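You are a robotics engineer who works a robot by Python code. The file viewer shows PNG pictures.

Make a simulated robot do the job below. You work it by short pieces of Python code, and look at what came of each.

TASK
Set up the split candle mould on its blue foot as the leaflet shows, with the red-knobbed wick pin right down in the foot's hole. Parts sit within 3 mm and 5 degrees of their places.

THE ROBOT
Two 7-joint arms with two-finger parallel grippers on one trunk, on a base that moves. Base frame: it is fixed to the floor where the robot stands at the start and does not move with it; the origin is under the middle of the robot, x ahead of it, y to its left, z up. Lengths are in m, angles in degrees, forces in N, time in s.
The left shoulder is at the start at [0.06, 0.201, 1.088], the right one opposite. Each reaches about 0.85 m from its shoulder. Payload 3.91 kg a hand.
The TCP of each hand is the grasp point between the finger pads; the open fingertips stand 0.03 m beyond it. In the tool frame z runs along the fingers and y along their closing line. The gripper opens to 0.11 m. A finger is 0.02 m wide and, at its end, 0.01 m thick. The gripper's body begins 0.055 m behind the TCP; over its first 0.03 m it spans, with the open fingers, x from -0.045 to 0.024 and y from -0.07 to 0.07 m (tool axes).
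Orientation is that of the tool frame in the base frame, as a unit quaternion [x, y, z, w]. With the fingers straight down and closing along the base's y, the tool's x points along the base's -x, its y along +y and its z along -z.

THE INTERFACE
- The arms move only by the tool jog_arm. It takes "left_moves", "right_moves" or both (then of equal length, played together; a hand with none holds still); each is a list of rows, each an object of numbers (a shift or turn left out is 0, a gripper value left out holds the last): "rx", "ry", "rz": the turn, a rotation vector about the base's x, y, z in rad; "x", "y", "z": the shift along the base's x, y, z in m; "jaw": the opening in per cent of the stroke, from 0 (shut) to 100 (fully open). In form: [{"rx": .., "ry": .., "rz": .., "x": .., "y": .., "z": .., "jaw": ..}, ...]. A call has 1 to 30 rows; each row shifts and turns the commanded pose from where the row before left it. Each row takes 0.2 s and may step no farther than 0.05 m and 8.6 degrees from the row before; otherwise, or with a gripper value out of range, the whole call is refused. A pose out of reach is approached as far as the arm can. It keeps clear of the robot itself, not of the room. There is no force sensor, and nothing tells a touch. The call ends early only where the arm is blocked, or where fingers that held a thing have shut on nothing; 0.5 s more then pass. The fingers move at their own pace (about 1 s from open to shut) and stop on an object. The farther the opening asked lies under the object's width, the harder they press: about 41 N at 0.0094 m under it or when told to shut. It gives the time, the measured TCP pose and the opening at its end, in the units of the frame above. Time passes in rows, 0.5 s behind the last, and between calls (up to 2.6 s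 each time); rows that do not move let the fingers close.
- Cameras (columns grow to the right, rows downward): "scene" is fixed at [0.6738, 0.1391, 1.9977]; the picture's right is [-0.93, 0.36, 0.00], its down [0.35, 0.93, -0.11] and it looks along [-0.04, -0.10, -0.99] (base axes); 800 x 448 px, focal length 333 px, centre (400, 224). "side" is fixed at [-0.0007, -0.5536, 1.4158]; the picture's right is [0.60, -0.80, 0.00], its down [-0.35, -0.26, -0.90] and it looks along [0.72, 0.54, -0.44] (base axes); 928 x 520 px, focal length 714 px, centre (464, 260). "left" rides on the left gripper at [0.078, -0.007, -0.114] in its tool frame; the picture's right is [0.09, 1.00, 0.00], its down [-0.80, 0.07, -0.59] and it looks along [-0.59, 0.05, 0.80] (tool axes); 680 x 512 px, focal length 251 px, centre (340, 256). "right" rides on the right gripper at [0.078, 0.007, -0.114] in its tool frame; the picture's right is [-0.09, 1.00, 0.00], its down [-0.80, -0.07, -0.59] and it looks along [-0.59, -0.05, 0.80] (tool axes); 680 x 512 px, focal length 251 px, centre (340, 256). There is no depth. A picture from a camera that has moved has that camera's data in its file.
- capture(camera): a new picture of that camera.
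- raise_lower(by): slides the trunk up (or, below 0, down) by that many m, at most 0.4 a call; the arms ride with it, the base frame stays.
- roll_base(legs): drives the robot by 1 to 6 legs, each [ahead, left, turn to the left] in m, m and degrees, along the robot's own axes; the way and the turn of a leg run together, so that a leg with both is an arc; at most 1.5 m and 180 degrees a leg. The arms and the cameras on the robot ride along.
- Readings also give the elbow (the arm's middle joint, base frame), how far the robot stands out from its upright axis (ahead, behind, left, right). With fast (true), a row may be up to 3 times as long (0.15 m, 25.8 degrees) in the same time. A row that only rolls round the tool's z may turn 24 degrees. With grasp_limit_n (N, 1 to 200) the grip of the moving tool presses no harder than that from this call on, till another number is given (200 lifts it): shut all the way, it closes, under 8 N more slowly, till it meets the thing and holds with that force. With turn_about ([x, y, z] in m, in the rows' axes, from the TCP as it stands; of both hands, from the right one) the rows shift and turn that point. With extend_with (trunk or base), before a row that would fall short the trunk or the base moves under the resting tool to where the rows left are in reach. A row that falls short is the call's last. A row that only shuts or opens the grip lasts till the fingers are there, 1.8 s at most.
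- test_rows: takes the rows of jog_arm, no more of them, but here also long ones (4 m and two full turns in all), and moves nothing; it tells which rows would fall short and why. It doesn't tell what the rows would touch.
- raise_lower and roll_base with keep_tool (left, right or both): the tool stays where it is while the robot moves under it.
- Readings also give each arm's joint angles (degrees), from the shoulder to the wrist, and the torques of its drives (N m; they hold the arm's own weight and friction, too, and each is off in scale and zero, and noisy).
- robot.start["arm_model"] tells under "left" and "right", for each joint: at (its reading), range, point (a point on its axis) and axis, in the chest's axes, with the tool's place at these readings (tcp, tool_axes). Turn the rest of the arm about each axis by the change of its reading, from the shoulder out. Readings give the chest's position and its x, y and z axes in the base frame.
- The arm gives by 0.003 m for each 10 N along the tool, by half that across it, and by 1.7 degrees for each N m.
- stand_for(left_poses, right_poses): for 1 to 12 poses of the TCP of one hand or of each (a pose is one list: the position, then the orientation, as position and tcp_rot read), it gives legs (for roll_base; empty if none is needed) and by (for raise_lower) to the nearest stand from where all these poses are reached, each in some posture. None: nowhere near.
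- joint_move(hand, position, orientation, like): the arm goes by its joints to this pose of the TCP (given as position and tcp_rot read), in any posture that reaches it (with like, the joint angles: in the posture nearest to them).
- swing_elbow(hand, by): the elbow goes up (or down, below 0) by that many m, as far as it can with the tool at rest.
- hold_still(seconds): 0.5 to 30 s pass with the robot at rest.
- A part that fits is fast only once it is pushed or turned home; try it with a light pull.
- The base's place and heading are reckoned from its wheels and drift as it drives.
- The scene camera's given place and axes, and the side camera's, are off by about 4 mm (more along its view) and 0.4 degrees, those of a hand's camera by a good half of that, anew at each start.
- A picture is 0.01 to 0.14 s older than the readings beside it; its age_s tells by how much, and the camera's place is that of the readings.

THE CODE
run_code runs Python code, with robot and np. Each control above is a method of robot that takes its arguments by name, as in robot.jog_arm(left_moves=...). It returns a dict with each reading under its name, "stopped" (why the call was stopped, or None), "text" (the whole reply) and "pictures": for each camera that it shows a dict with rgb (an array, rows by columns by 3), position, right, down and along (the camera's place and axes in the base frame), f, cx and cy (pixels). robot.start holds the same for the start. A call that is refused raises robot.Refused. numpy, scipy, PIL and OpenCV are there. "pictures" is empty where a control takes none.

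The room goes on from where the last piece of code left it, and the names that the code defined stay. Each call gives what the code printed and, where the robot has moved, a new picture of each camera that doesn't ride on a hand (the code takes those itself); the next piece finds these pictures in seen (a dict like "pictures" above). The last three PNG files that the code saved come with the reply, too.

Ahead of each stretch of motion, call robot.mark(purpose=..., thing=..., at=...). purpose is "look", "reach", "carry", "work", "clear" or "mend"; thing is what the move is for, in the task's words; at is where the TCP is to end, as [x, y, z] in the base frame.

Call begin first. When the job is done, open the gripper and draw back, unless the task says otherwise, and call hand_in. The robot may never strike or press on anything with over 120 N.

Request:
begin()

```text
The code runs in /workdir/runs/start0.
clock: 0.0
left_position: [0.3979, 0.2006, 1.235]
left_tcp_rot: [-0.001, 1.0, 0.0, -0.001]
left_width: 0.1099
left_joint angles: [-18.6, 7.7, 1.5, 82.7, -19.1, 96.4, 19.1]
left_joint torques: [-3.68, -5.12, 3.04, -7.79, 0.03, 0.03, -0.02]
left_elbow: [0.103, 0.3028, 1.406]
right_position: [0.4219, -0.1417, 1.241]
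right_tcp_rot: [0.001, 1.0, 0.0, -0.001]
right_width: 0.11
right_joint angles: [-13.5, 16.0, 17.2, 76.1, -22.1, 98.5, 29.1]
right_joint torques: [-2.09, -13.23, 1.8, -4.92, -0.13, -0.07, -0.05]
right_elbow: [0.1531, -0.291, 1.3993]
trunk travel left (down, up): [-0.532, 0.058]
robot x, y, heading: [0.0018, 0.0025, 0.1]
stands out: [0.473, 0.287, 0.375, 0.37]
chest position: [0.0021, 0.0011, 1.0878]
chest axes: [[1.0, 0.0, -0.0015], [0.0, 1.0, -0.0001], [0.0015, 0.0001, 1.0]]
at 0 s; pictures: scene, side
```

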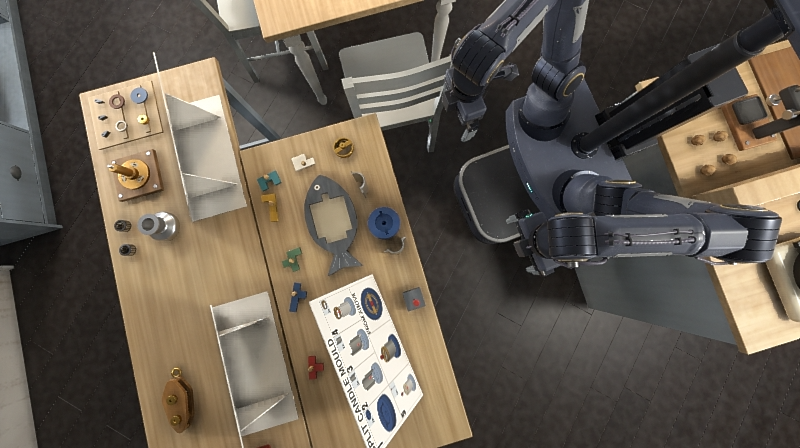

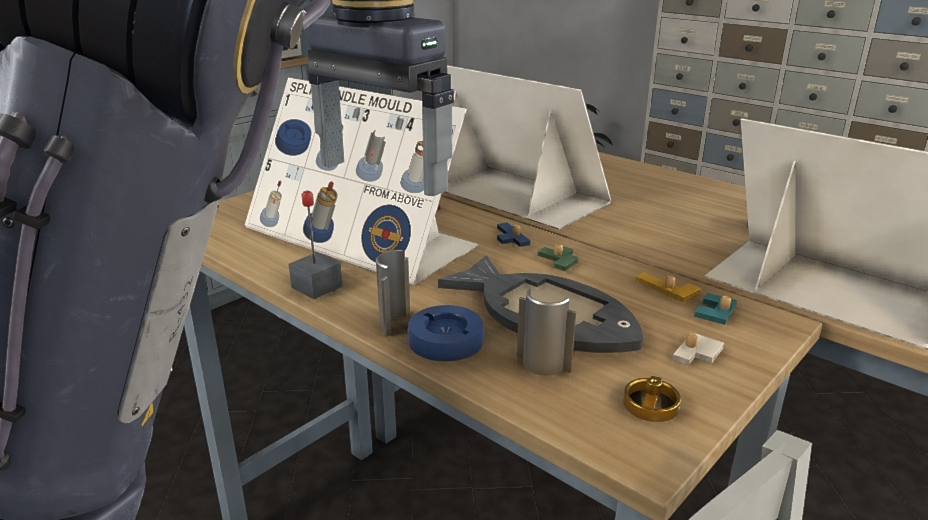

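```python
from PIL import Image
import os
print(robot.start.keys())
P=robot.start['pictures']
for k,v in P.items(): print(k,{a:b for a,b in v.items() if a!='rgb'})
def crop(p,box,s,name):
    im=Image.fromarray(p['rgb']).crop(box); im=im.resize((int(im.width*s),int(im.height*s)),Image.LANCZOS); im.save(name)
crop(P['side'],(230,60,490,320),4,'a.png')
crop(P['side'],(360,230,700,440),4,'b.png')
crop(P['scene'],(290,120,470,448),4,'c.png')
print(robot.start['arm_model'])
```

```text
dict_keys(['stopped', 'text', 'clock', 'left_position', 'left_tcp_rot', 'left_width', 'left_joint angles', 'left_joint torques', 'left_elbow', 'right_position', 'right_tcp_rot', 'right_width', 'right_joint angles', 'right_joint torques', 'right_elbow', 'trunk travel left (down, up)', 'robot x, y, heading', 'stands out', 'chest position', 'chest axes', 'pictures', 'arm_model'])
scene {'position': array([0.6738, 0.1391, 1.9977]), 'right': array([-0.9341,  0.357 ,  0.    ]), 'down': array([ 0.3548,  0.9284, -0.1106]), 'along': array([-0.0395, -0.1033, -0.9939]), 'f': 333.2, 'cx': 400.0, 'cy': 224.0, 'age_s': 0.074}
right {'position': array([ 0.3446, -0.136 ,  1.3553]), 'right': array([0.0898, 0.996 , 0.    ]), 'down': array([ 0.8016, -0.0722,  0.5935]), 'along': array([ 0.5911, -0.0533, -0.8048]), 'f': 251.3, 'cx': 340.0, 'cy': 256.0, 'age_s': 0.043}
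left {'position': array([0.32  , 0.1938, 1.351 ]), 'right': array([-0.0867,  0.9962,  0.0023]), 'down': array([0.8019, 0.0685, 0.5935]), 'along': array([ 0.5911,  0.0533, -0.8048]), 'f': 251.3, 'cx': 340.0, 'cy': 256.0, 'age_s': 0.025}
side {'position': array([-7.0000e-04, -5.5360e-01,  1.4158e+00]), 'right': array([ 0.6014, -0.799 ,  0.    ]), 'down': array([-0.3488, -0.2625, -0.8997]), 'along': array([ 0.7188,  0.541 , -0.4365]), 'f': 714.3, 'cx': 464.0, 'cy': 260.0, 'age_s': 0.11}
{'left': {'at': [-18.6, 7.67, 1.51, 82.72, -19.12, 96.38, 19.08], 'range': [[-129.0, 129.0], [-84.0, 118.0], [-147.0, 147.0], [2.0, 152.0], [-164.0, 164.0], [-115.0, 115.0], [-172.0, 172.0]], 'point': [[0.0586, 0.1461, -0.1509], [0.0584, 0.2013, 0.0003], [0.0711, 0.2317, 0.0962], [0.1007, 0.3026, 0.32], [0.1944, 0.2701, 0.3313], [0.3936, 0.2012, 0.3552], [0.3938, 0.2012, 0.2852]], 'axis': [[-0.0014, 0.3428, 0.9394], [0.3195, 0.8903, -0.3244], [-0.125, -0.2998, -0.9458], [0.3441, 0.881, -0.3247], [-0.9389, 0.3251, -0.1128], [0.3271, 0.945, 0.0007], [-0.0019, -0.0001, 1.0]], 'slides': [False, False, False, False, False, False, False], 'tcp': [0.394, 0.2012, 0.1502], 'tool_axes': [[-1.0, 0.0002, -0.0019], [0.0002, 1.0, 0.0001], [0.0019, 0.0001, -1.0]]}, 'right': {'at': [-13.45, 15.99, 17.2, 76.13, -22.1, 98.52, 29.08], 'range': [[-129.0, 129.0], [-84.0, 118.0], [-147.0, 147.0], [2.0, 152.0], [-164.0, 164.0], [-115.0, 115.0], [-172.0, 172.0]], 'point': [[0.0586, -0.1463, -0.1509], [0.0584, -0.2015, 0.0003], [0.0854, -0.2289, 0.0941], [0.1485, -0.2926, 0.3131], [0.2348, -0.2447, 0.328], [0.4182, -0.1428, 0.3598], [0.4183, -0.1428, 0.2898]], 'axis': [[0.0014, 0.343, -0.9393], [-0.2331, 0.9136, 0.3333], [0.2665, -0.2695, 0.9254], [-0.4993, 0.7826, 0.3718], [0.8643, 0.4802, 0.1499], [-0.4856, 0.8742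, -0.0001], [0.0016, 0.0007, -1.0]], 'slides': [False, False, False, False, False, False, False], 'tcp': [0.4185, -0.1427, 0.1548], 'tool_axes': [[-1.0, 0.0005, -0.0016], [0.0005, 1.0, 0.0007], [0.0016, 0.0007, -1.0]]}}
at 0 s; pictures: a.png, b.png, c.png
```

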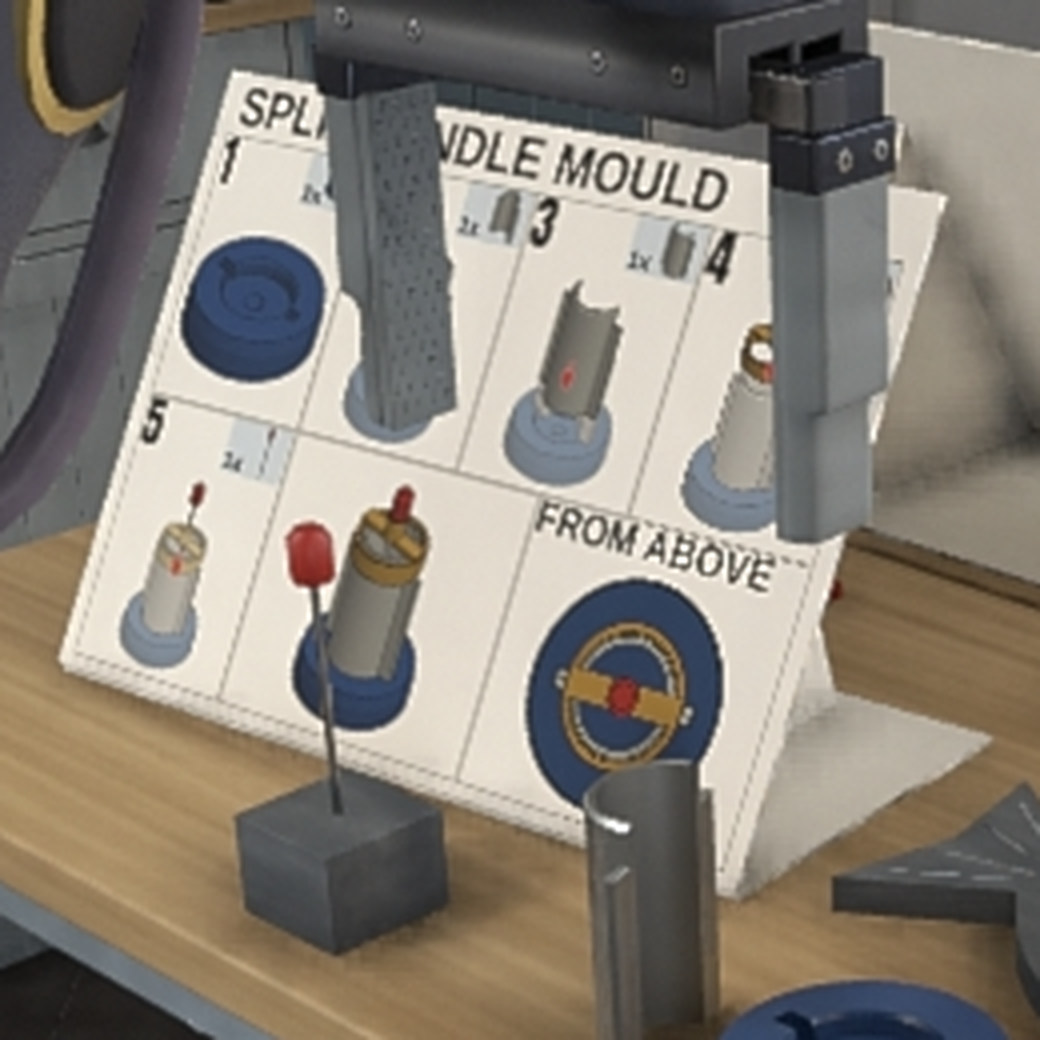

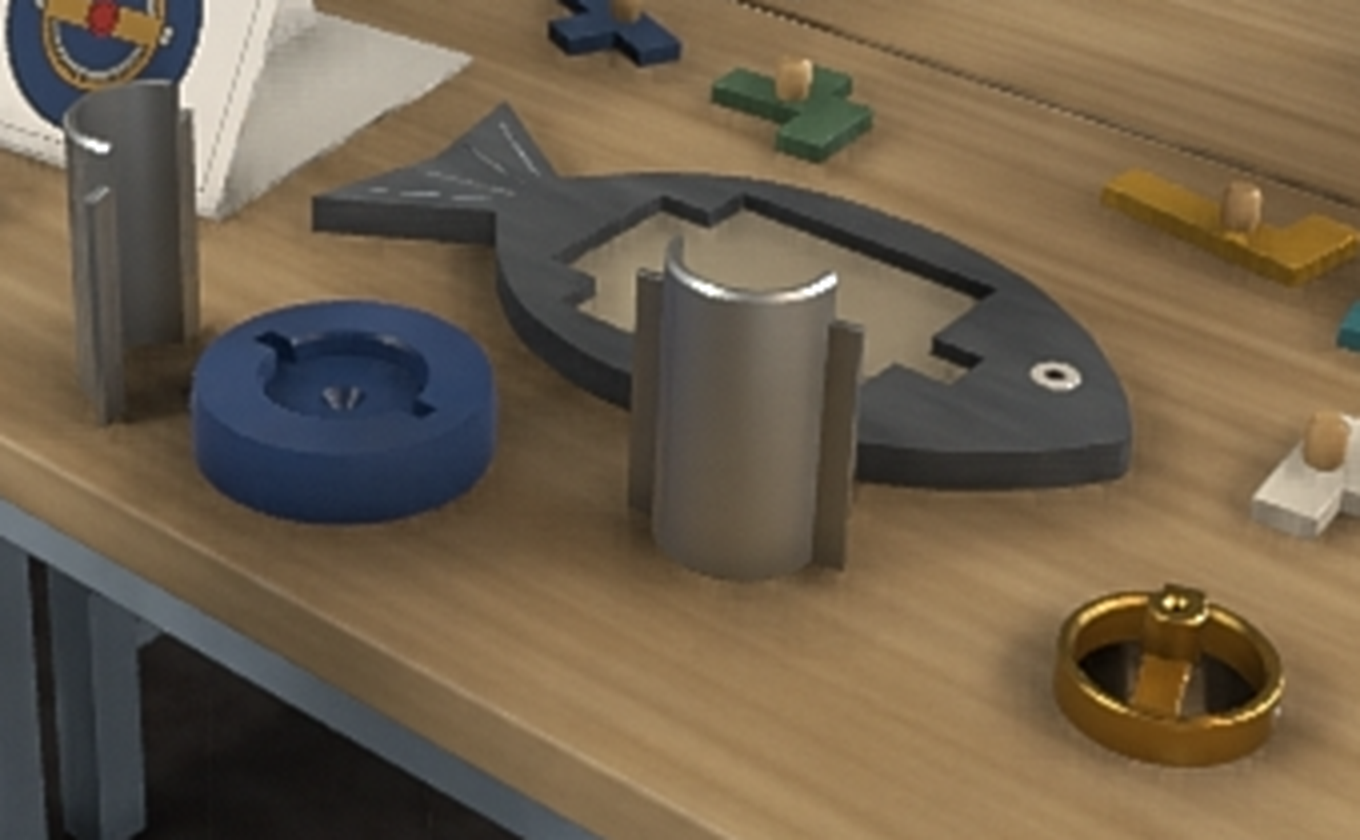

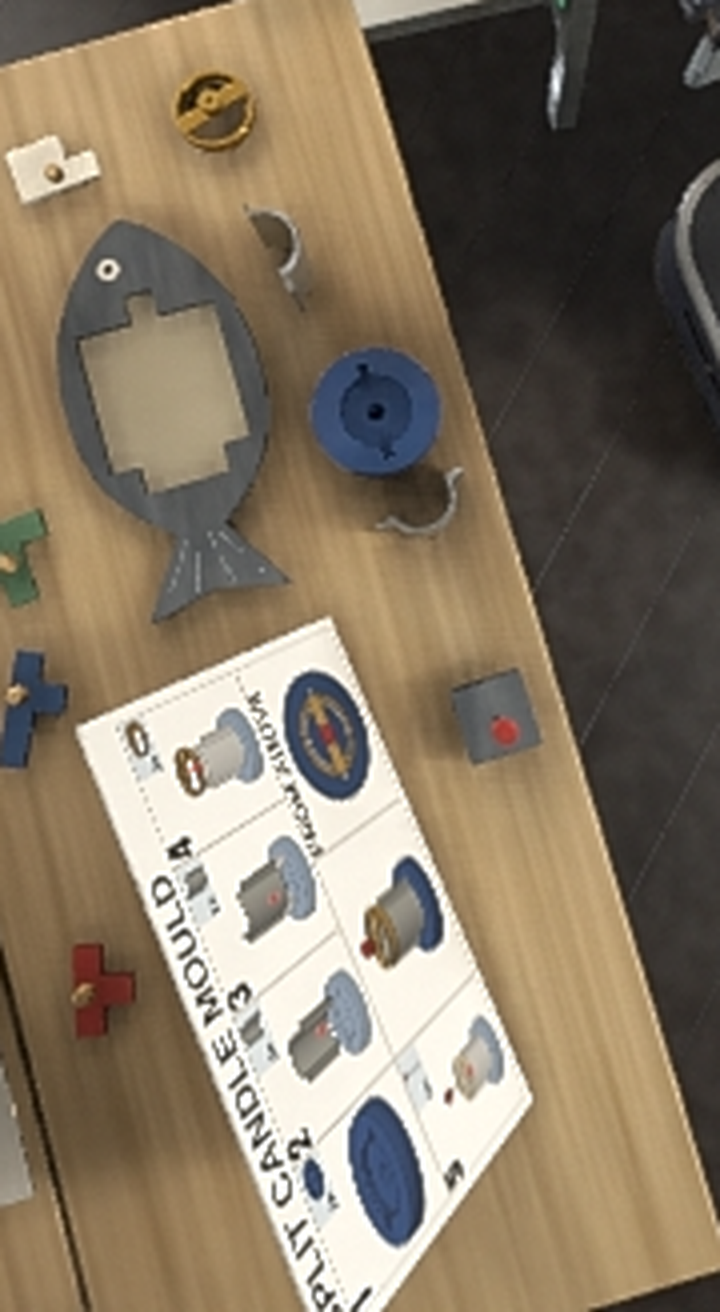

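```python
crop(P['left'],(0,0,680,512),2,'a.png')
crop(P['right'],(0,0,680,512),2,'b.png')
```

```text
at 0 s; pictures: a.png, b.png
```

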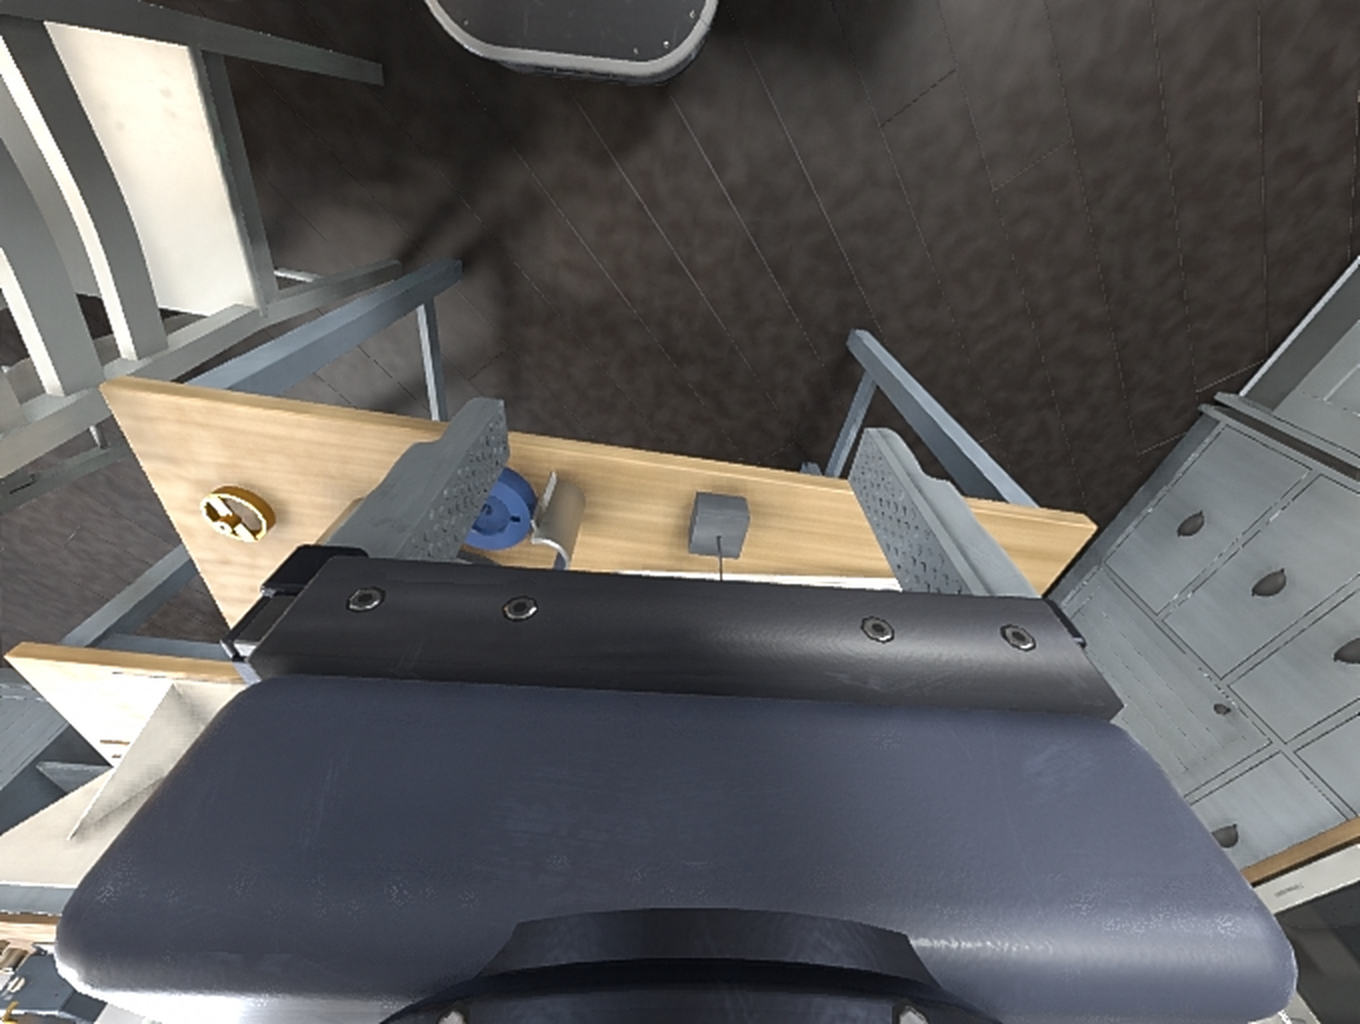

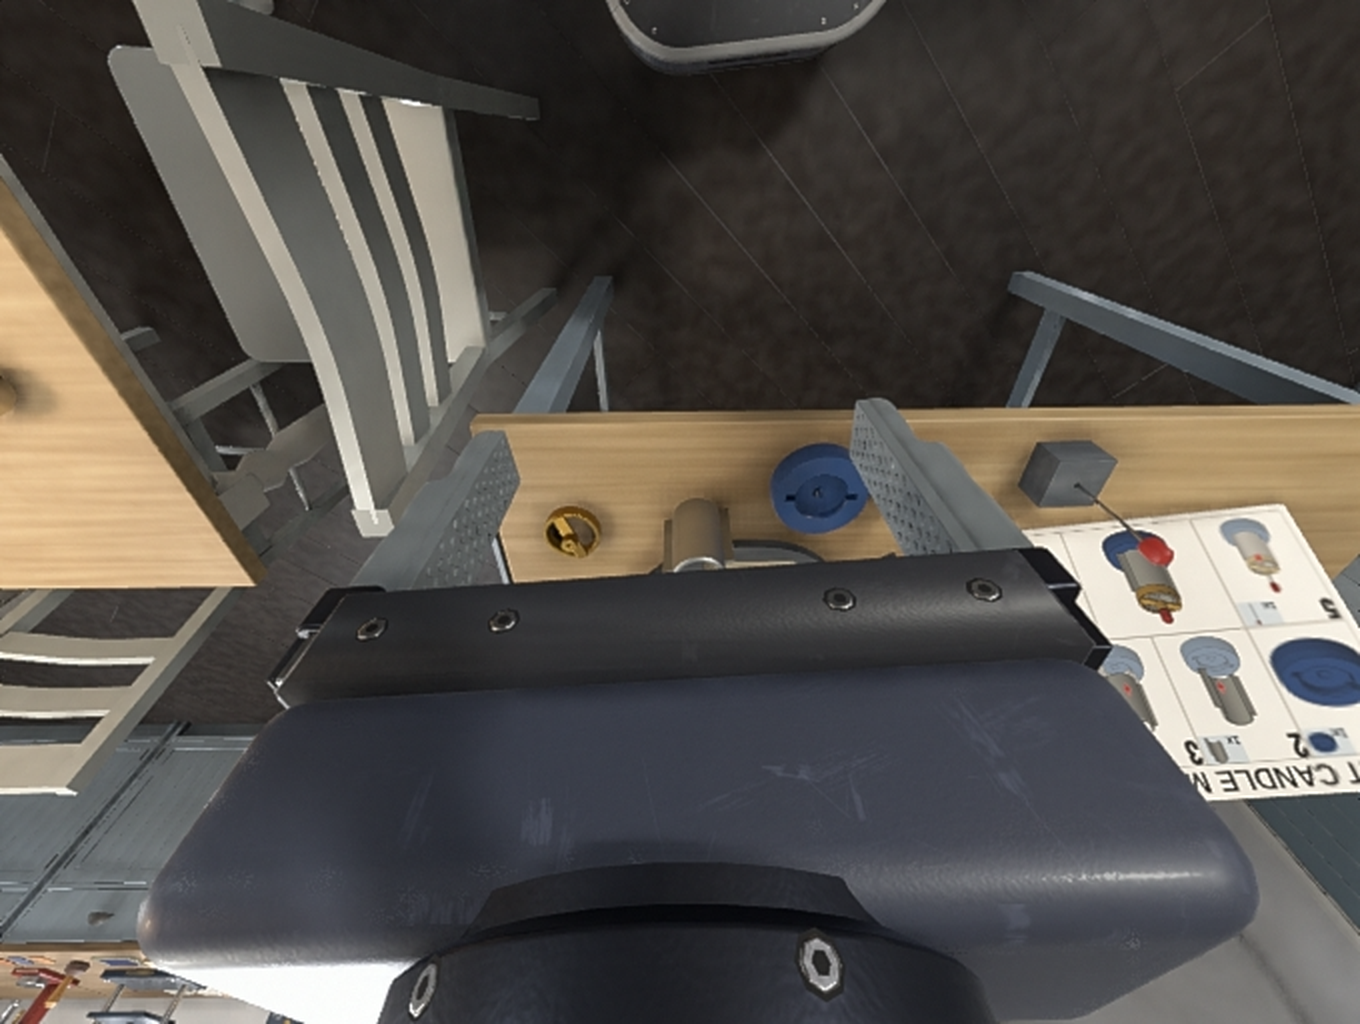

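```python
def ray(p,u,v):
    d=np.array(p['along'])+np.array(p['right'])*(u-p['cx'])/p['f']+np.array(p['down'])*(v-p['cy'])/p['f']
    return np.array(p['position'],float),d/np.linalg.norm(d)
def tri(obs):
    A=np.zeros((3,3));b=np.zeros(3);R=[]
    for p,u,v in obs:
        o,d=ray(p,u,v);M=np.eye(3)-np.outer(d,d);A+=M;b+=M@o;R.append((o,M))
    x=np.linalg.solve(A,b)
    return x.round(4),[round(float(np.linalg.norm(M@(x-o))),4) for o,M in R]
def onz(p,u,v,z):
    o,d=ray(p,u,v);return o+d*(z-o[2])/d[2]
def proj(p,X):
    X=np.atleast_2d(X)-np.array(p['position']);z=X@np.array(p['along'])
    return np.stack([p['cx']+p['f']*(X@np.array(p['right']))/z,p['cy']+p['f']*(X@np.array(p['down']))/z],1)
sc,sd=P['scene'],P['side']
print('eye',tri([(sc,290+108/4,120+269/4),(sd,360+1056/4,230+375/4)]))
print('knob',tri([(sc,290+504/4,120+731/4),(sd,230+310/4,60+553/4),(P['right'],1156/2,550/2)]))
print('foot hole',tri([(sc,290+375/4,120+411/4),(sd,360+342/4,230+397/4),(P['right'],818/2,492/2)]))
print('ring hub',tri([(sc,290+209/4,120+99/4),(sd,360+1177/4,230+603/4),(P['right'],568/2,549/2)]))
print('pinbase',tri([(sd,230+338/4,60+811/4),(P['right'],1077/2,486/2),(P['left'],719/2,538/2)]))
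crop(sc,(325,130,415,265),10,'a.png')
crop(sd,(365,240,495,370),9,'b.png')
crop(sd,(505,275,695,430),7,'c.png')
```

```text
eye (array([ 0.8513, -0.1996,  0.8784]), [0.0032, 0.0032])
knob (array([0.6763, 0.2632, 1.0174]), [0.0049, 0.0051, 0.0039])
foot hole (array([ 0.6809, -0.0048,  0.8794]), [0.0044, 0.0028, 0.003])
ring hub (array([ 0.719 , -0.3024,  0.8994]), [0.0037, 0.002, 0.0025])
pinbase (array([0.6861, 0.2701, 0.9001]), [0.004, 0.0037, 0.0023])
at 0 s; pictures: a.png, b.png, c.png
```

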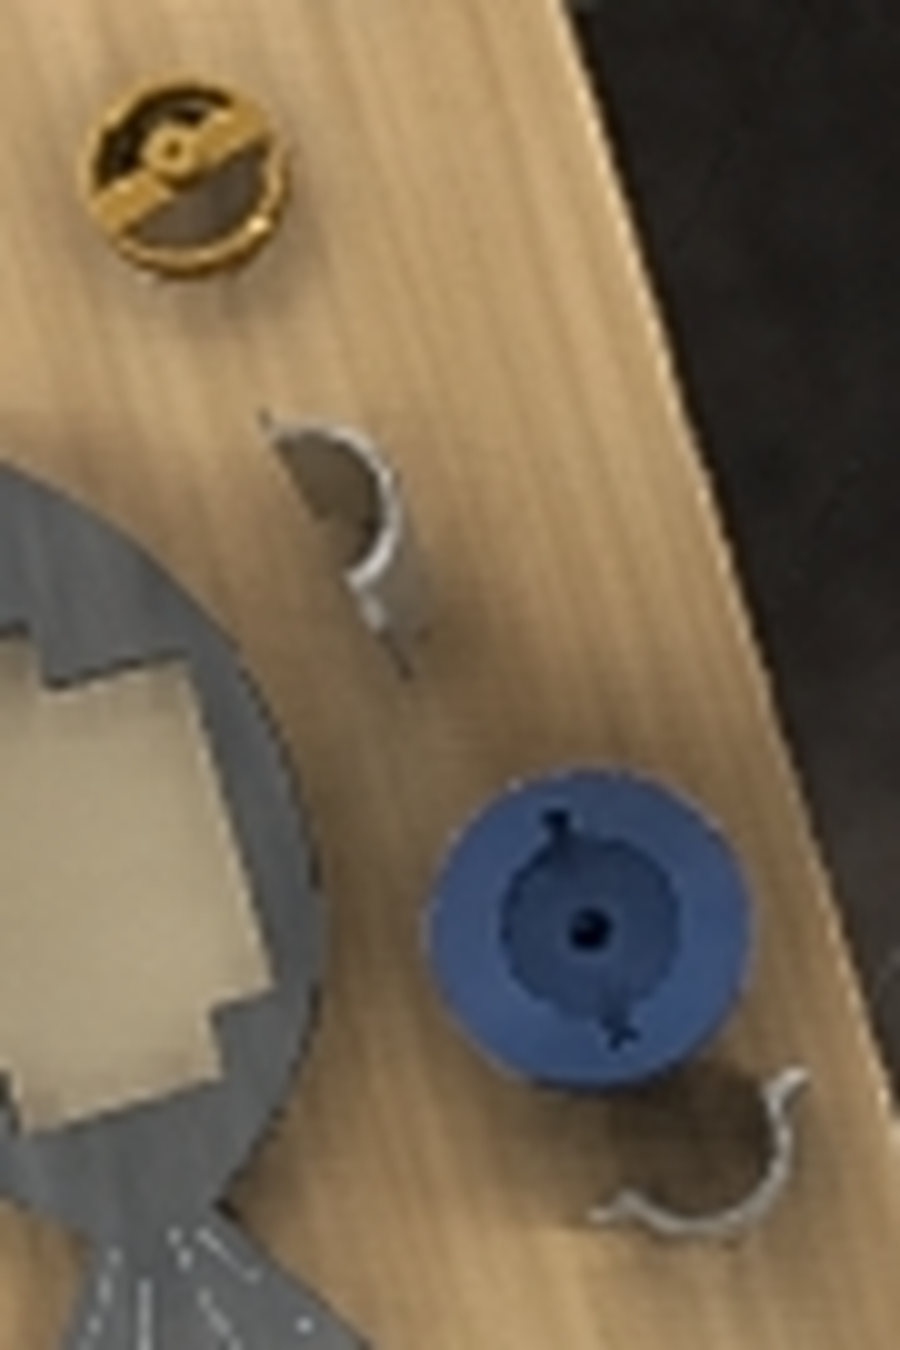

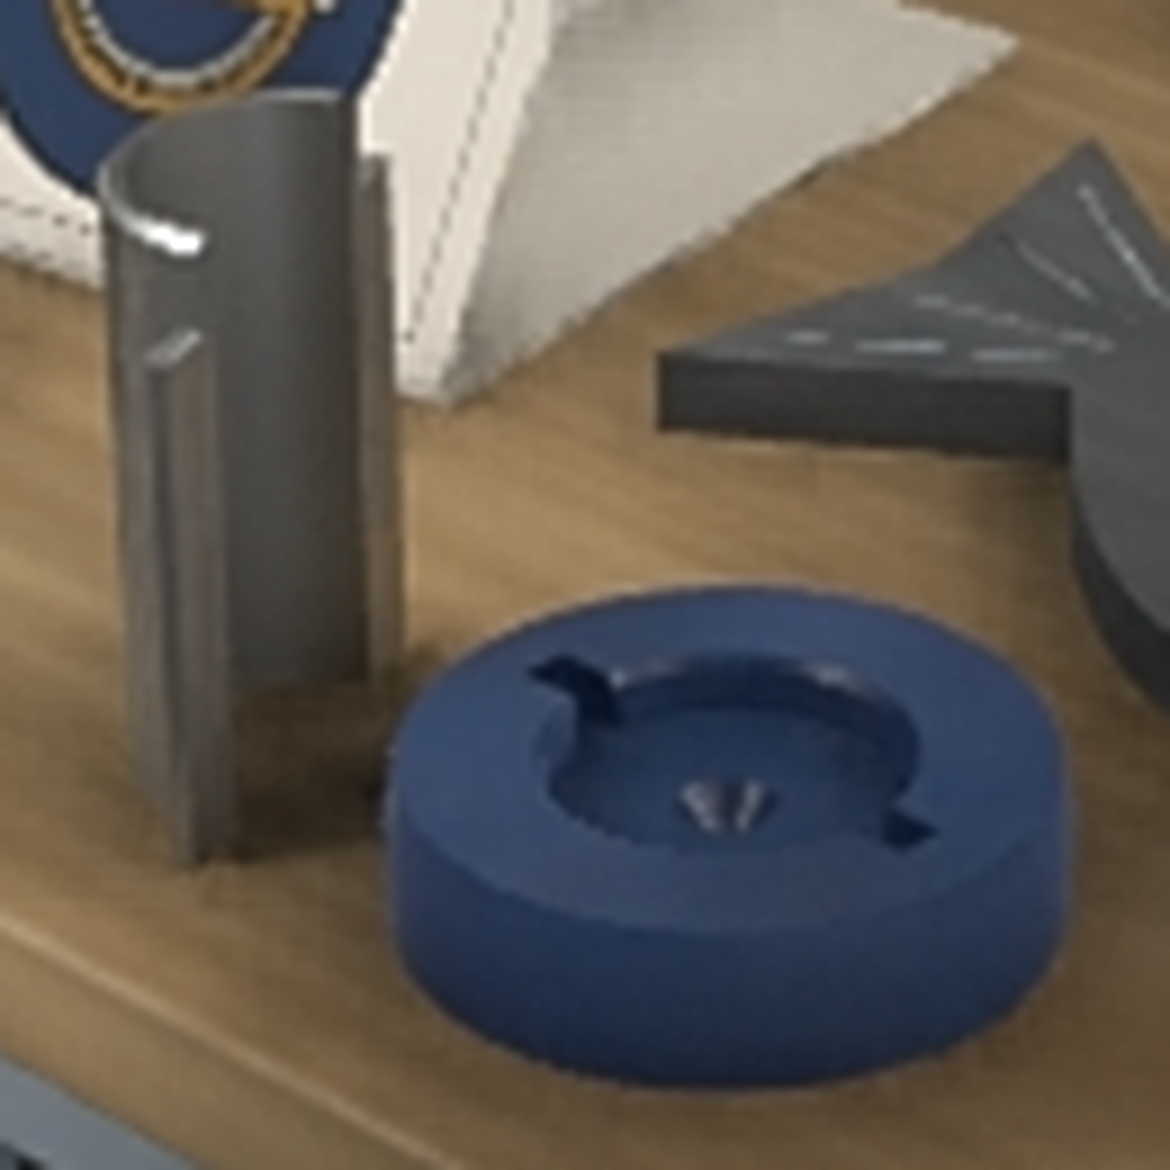

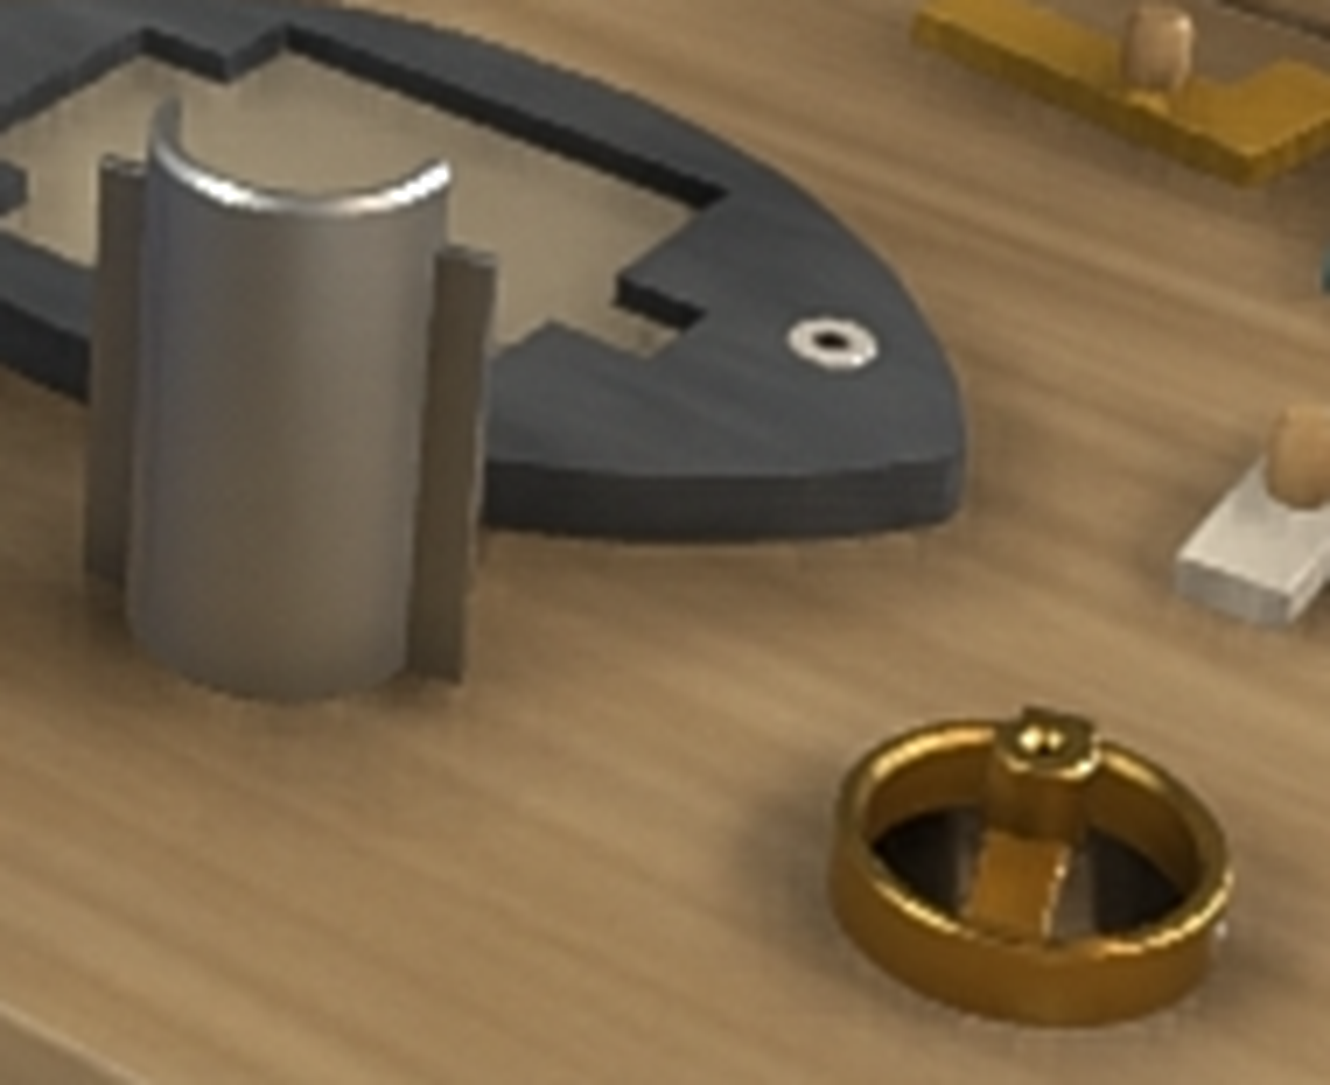

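```python
import cv2
crop(sd,(250,160,360,250),12,'a.png')
crop(sd,(350,100,440,270),8,'b.png')
im=Image.fromarray(sc['rgb']).crop((300,265,435,448)).resize((135*8,183*8),Image.LANCZOS).rotate(-112,expand=True,resample=Image.BICUBIC); im.save('c.png')
```

```text
at 0 s; pictures: a.png, b.png, c.png
```

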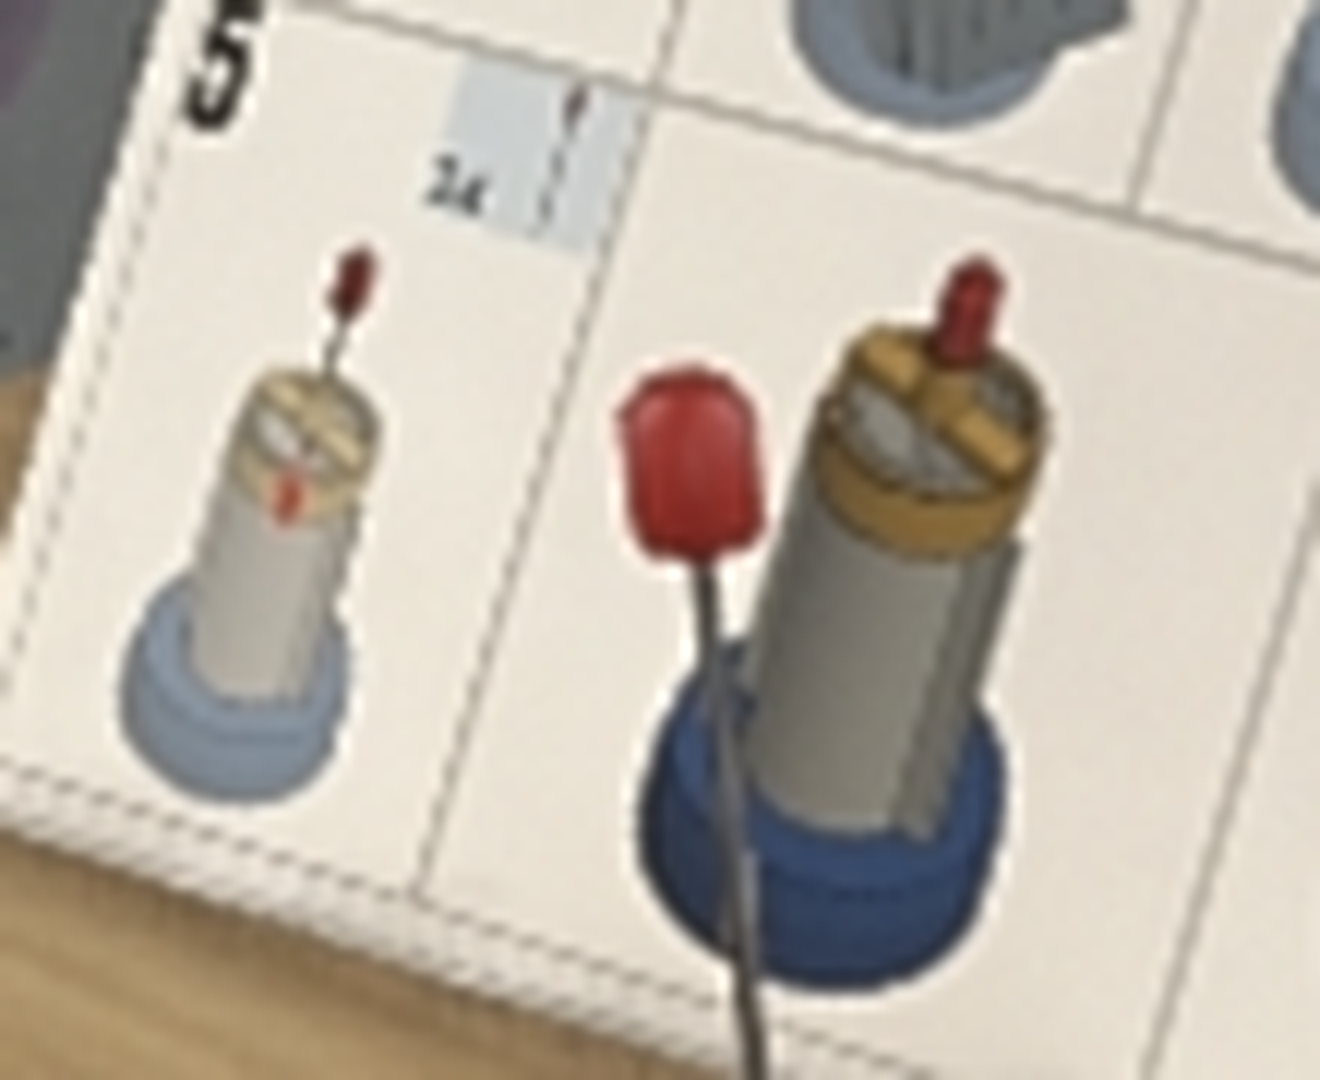

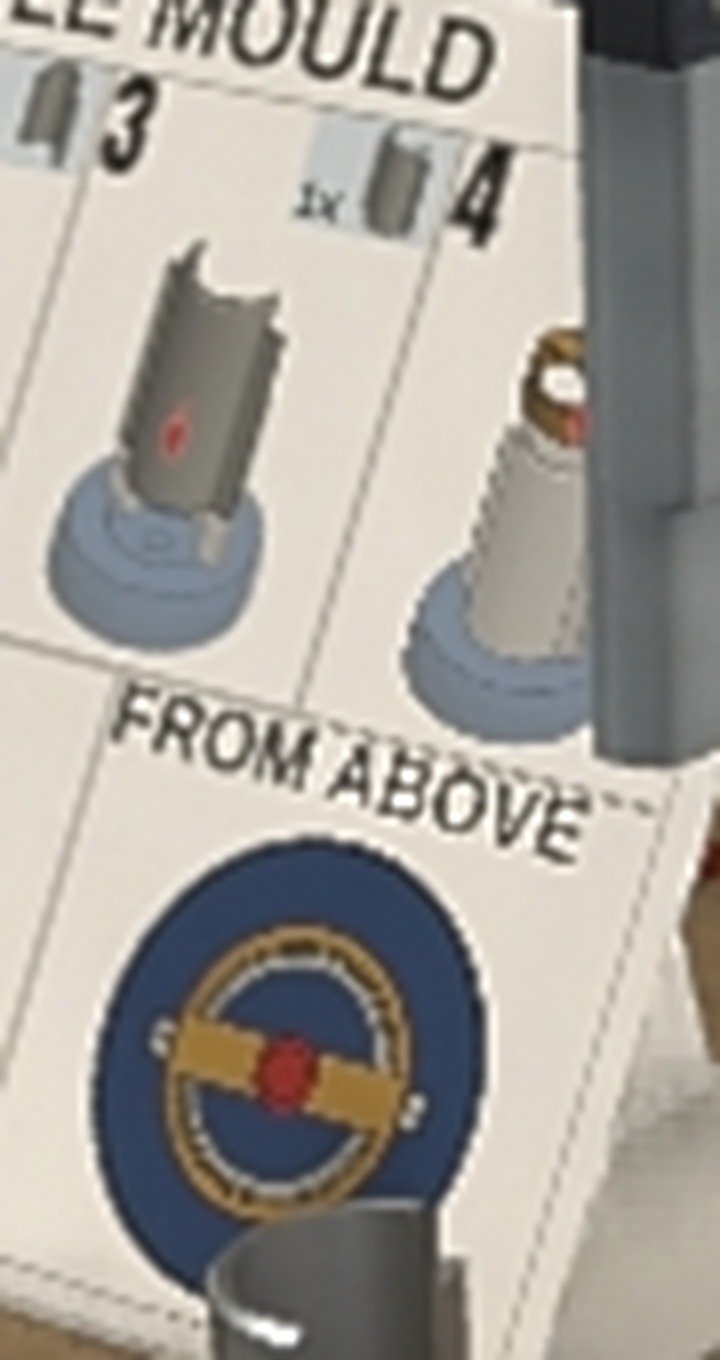

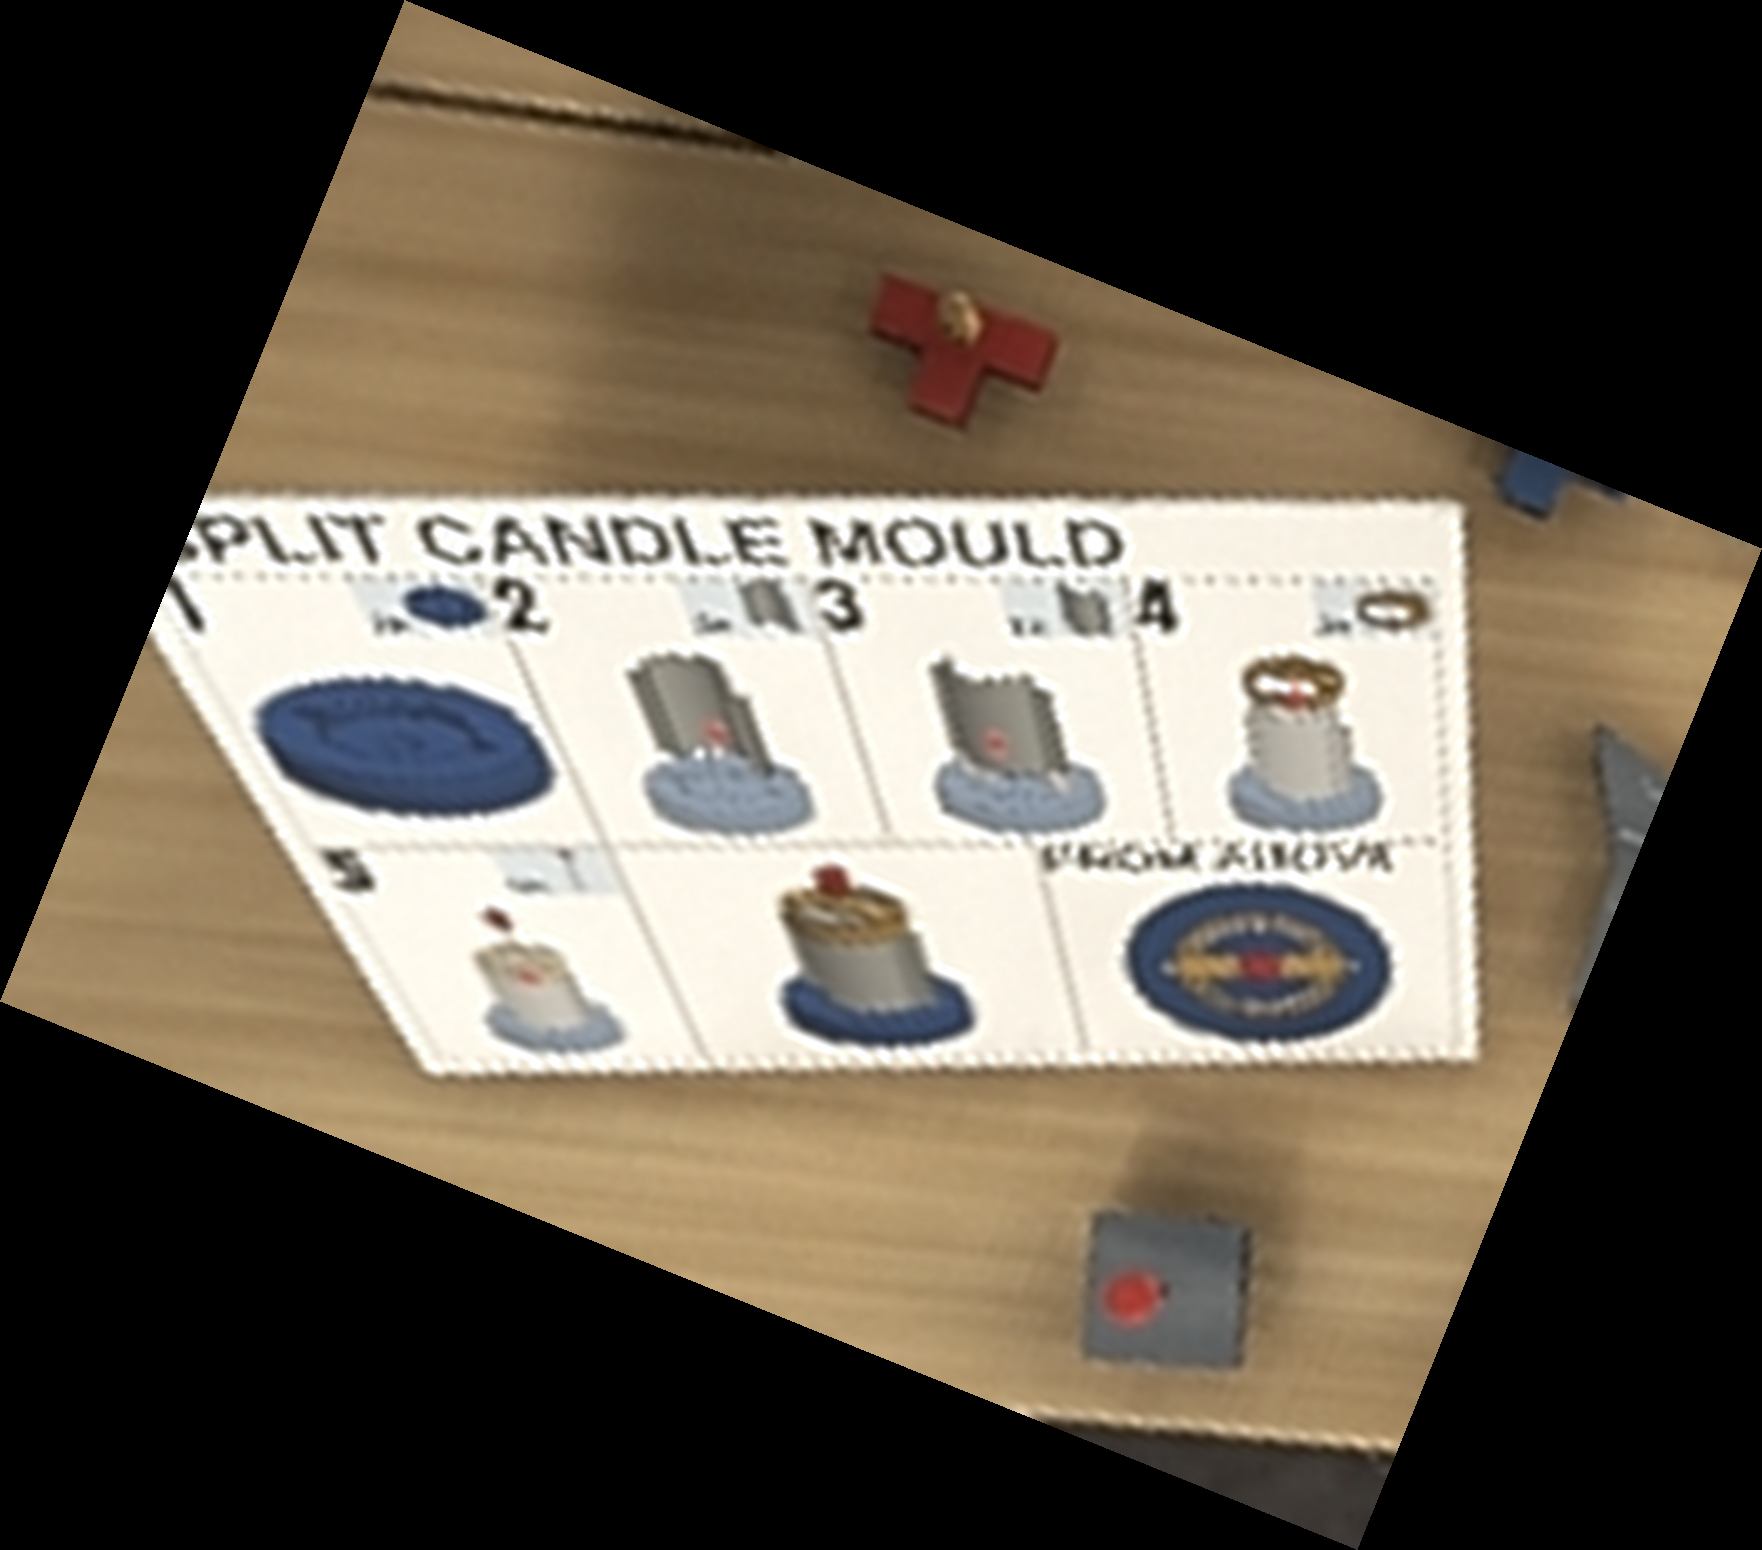

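```python
from scipy.spatial.transform import Rotation as Rot
from scipy.optimize import least_squares
np.set_printoptions(precision=4,suppress=True,linewidth=160)
R0=np.diag([-1.,1,-1])
def Rz(d): return Rot.from_euler('z',d,degrees=True).as_matrix()
def q(yaw): return list(Rot.from_matrix(Rz(yaw)@R0).as_quat())
print('table corner',tri([(sc,376,114),(P['right'],472/2,427/2),(P['left'],103/2,387/2)]))
print('table far corner',tri([(sc,241,151),(sd,822,323)]))
for nm,uv,z in [('tc1',(376,114),.865),('tc2',(472,436),.865),('base front',(455,185),.2),('base front',(455,185),.3),('chair1',(345,80),.9),('chair2',(448,58),.9),('leaf br',(372.5,274.5),.865)]:
    print(nm,onz(sc,*uv,z))
print('chair top',tri([(sc,347,82),(sd,790,440),(P['right'],372/2,523/2)]))
print('leaf tr',tri([(sc,309.5,302),(sd,466.5,109.5)]))
print('B tips',tri([(sc,325+62.2,130+119.8),(sd,365+352/9,240+95/9)]),tri([(sc,325+77.5,130+109.5),(sd,365+195/9,240+243/9)]))
print('A tips',tri([(sc,325+27.8,130+43.5),(sd,505+445/7,275+165/7)]),tri([(sc,325+35.3,130+58.2),(sd,505+172/7,275+102/7)]))
L=[[.65,.10,.97]+q(13),[.705,-.007,.99]+q(-94.5),[.68,.267,1.02]+q(-30),[.68,-.005,1.2]+q(-60),[.705,-.007,1.1]+q(-94.5)]
Rr=[[.68,-.14,.97]+q(97),[.655,0,.99]+q(85.5),[.72,-.30,.895]+q(8),[.68,0,1.0]+q(85.5),[.68,0,1.1]+q(85.5)]
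r=robot.stand_for(left_poses=L,right_poses=Rr);print(r['text'])
```

```text
table corner (array([ 0.5707, -0.3785,  0.8618]), [0.003, 0.0043, 0.0039])
table far corner (array([ 1.0613, -0.4246,  0.8596]), [0.0036, 0.0036])
tc1 [ 0.5681 -0.3762  0.865 ]
tc2 [0.6572 0.7399 0.865 ]
base front [ 0.2427 -0.1414  0.2   ]
base front [ 0.2667 -0.1258  0.3   ]
chair1 [ 0.629  -0.5146  0.9   ]
chair2 [ 0.2636 -0.4624  0.9   ]
leaf br [0.7762 0.148  0.865 ]
chair top (array([ 0.6277, -0.4755,  0.9529]), [0.0012, 0.0026, 0.0015])
leaf tr (array([0.932 , 0.1497, 1.124 ]), [0.0053, 0.0053])
B tips (array([0.7012, 0.0898, 0.9709]), [0.0042, 0.0042]) (array([0.6467, 0.0761, 0.9697]), [0.0054, 0.0054])
A tips (array([ 0.7177, -0.1747,  0.9706]), [0.0049, 0.0049]) (array([ 0.7113, -0.1211,  0.9695]), [0.0038, 0.0038])
legs: [[0.225, -0.075, 0.0]]
by: 0.0
at 0 s; pictures: scene, side
```

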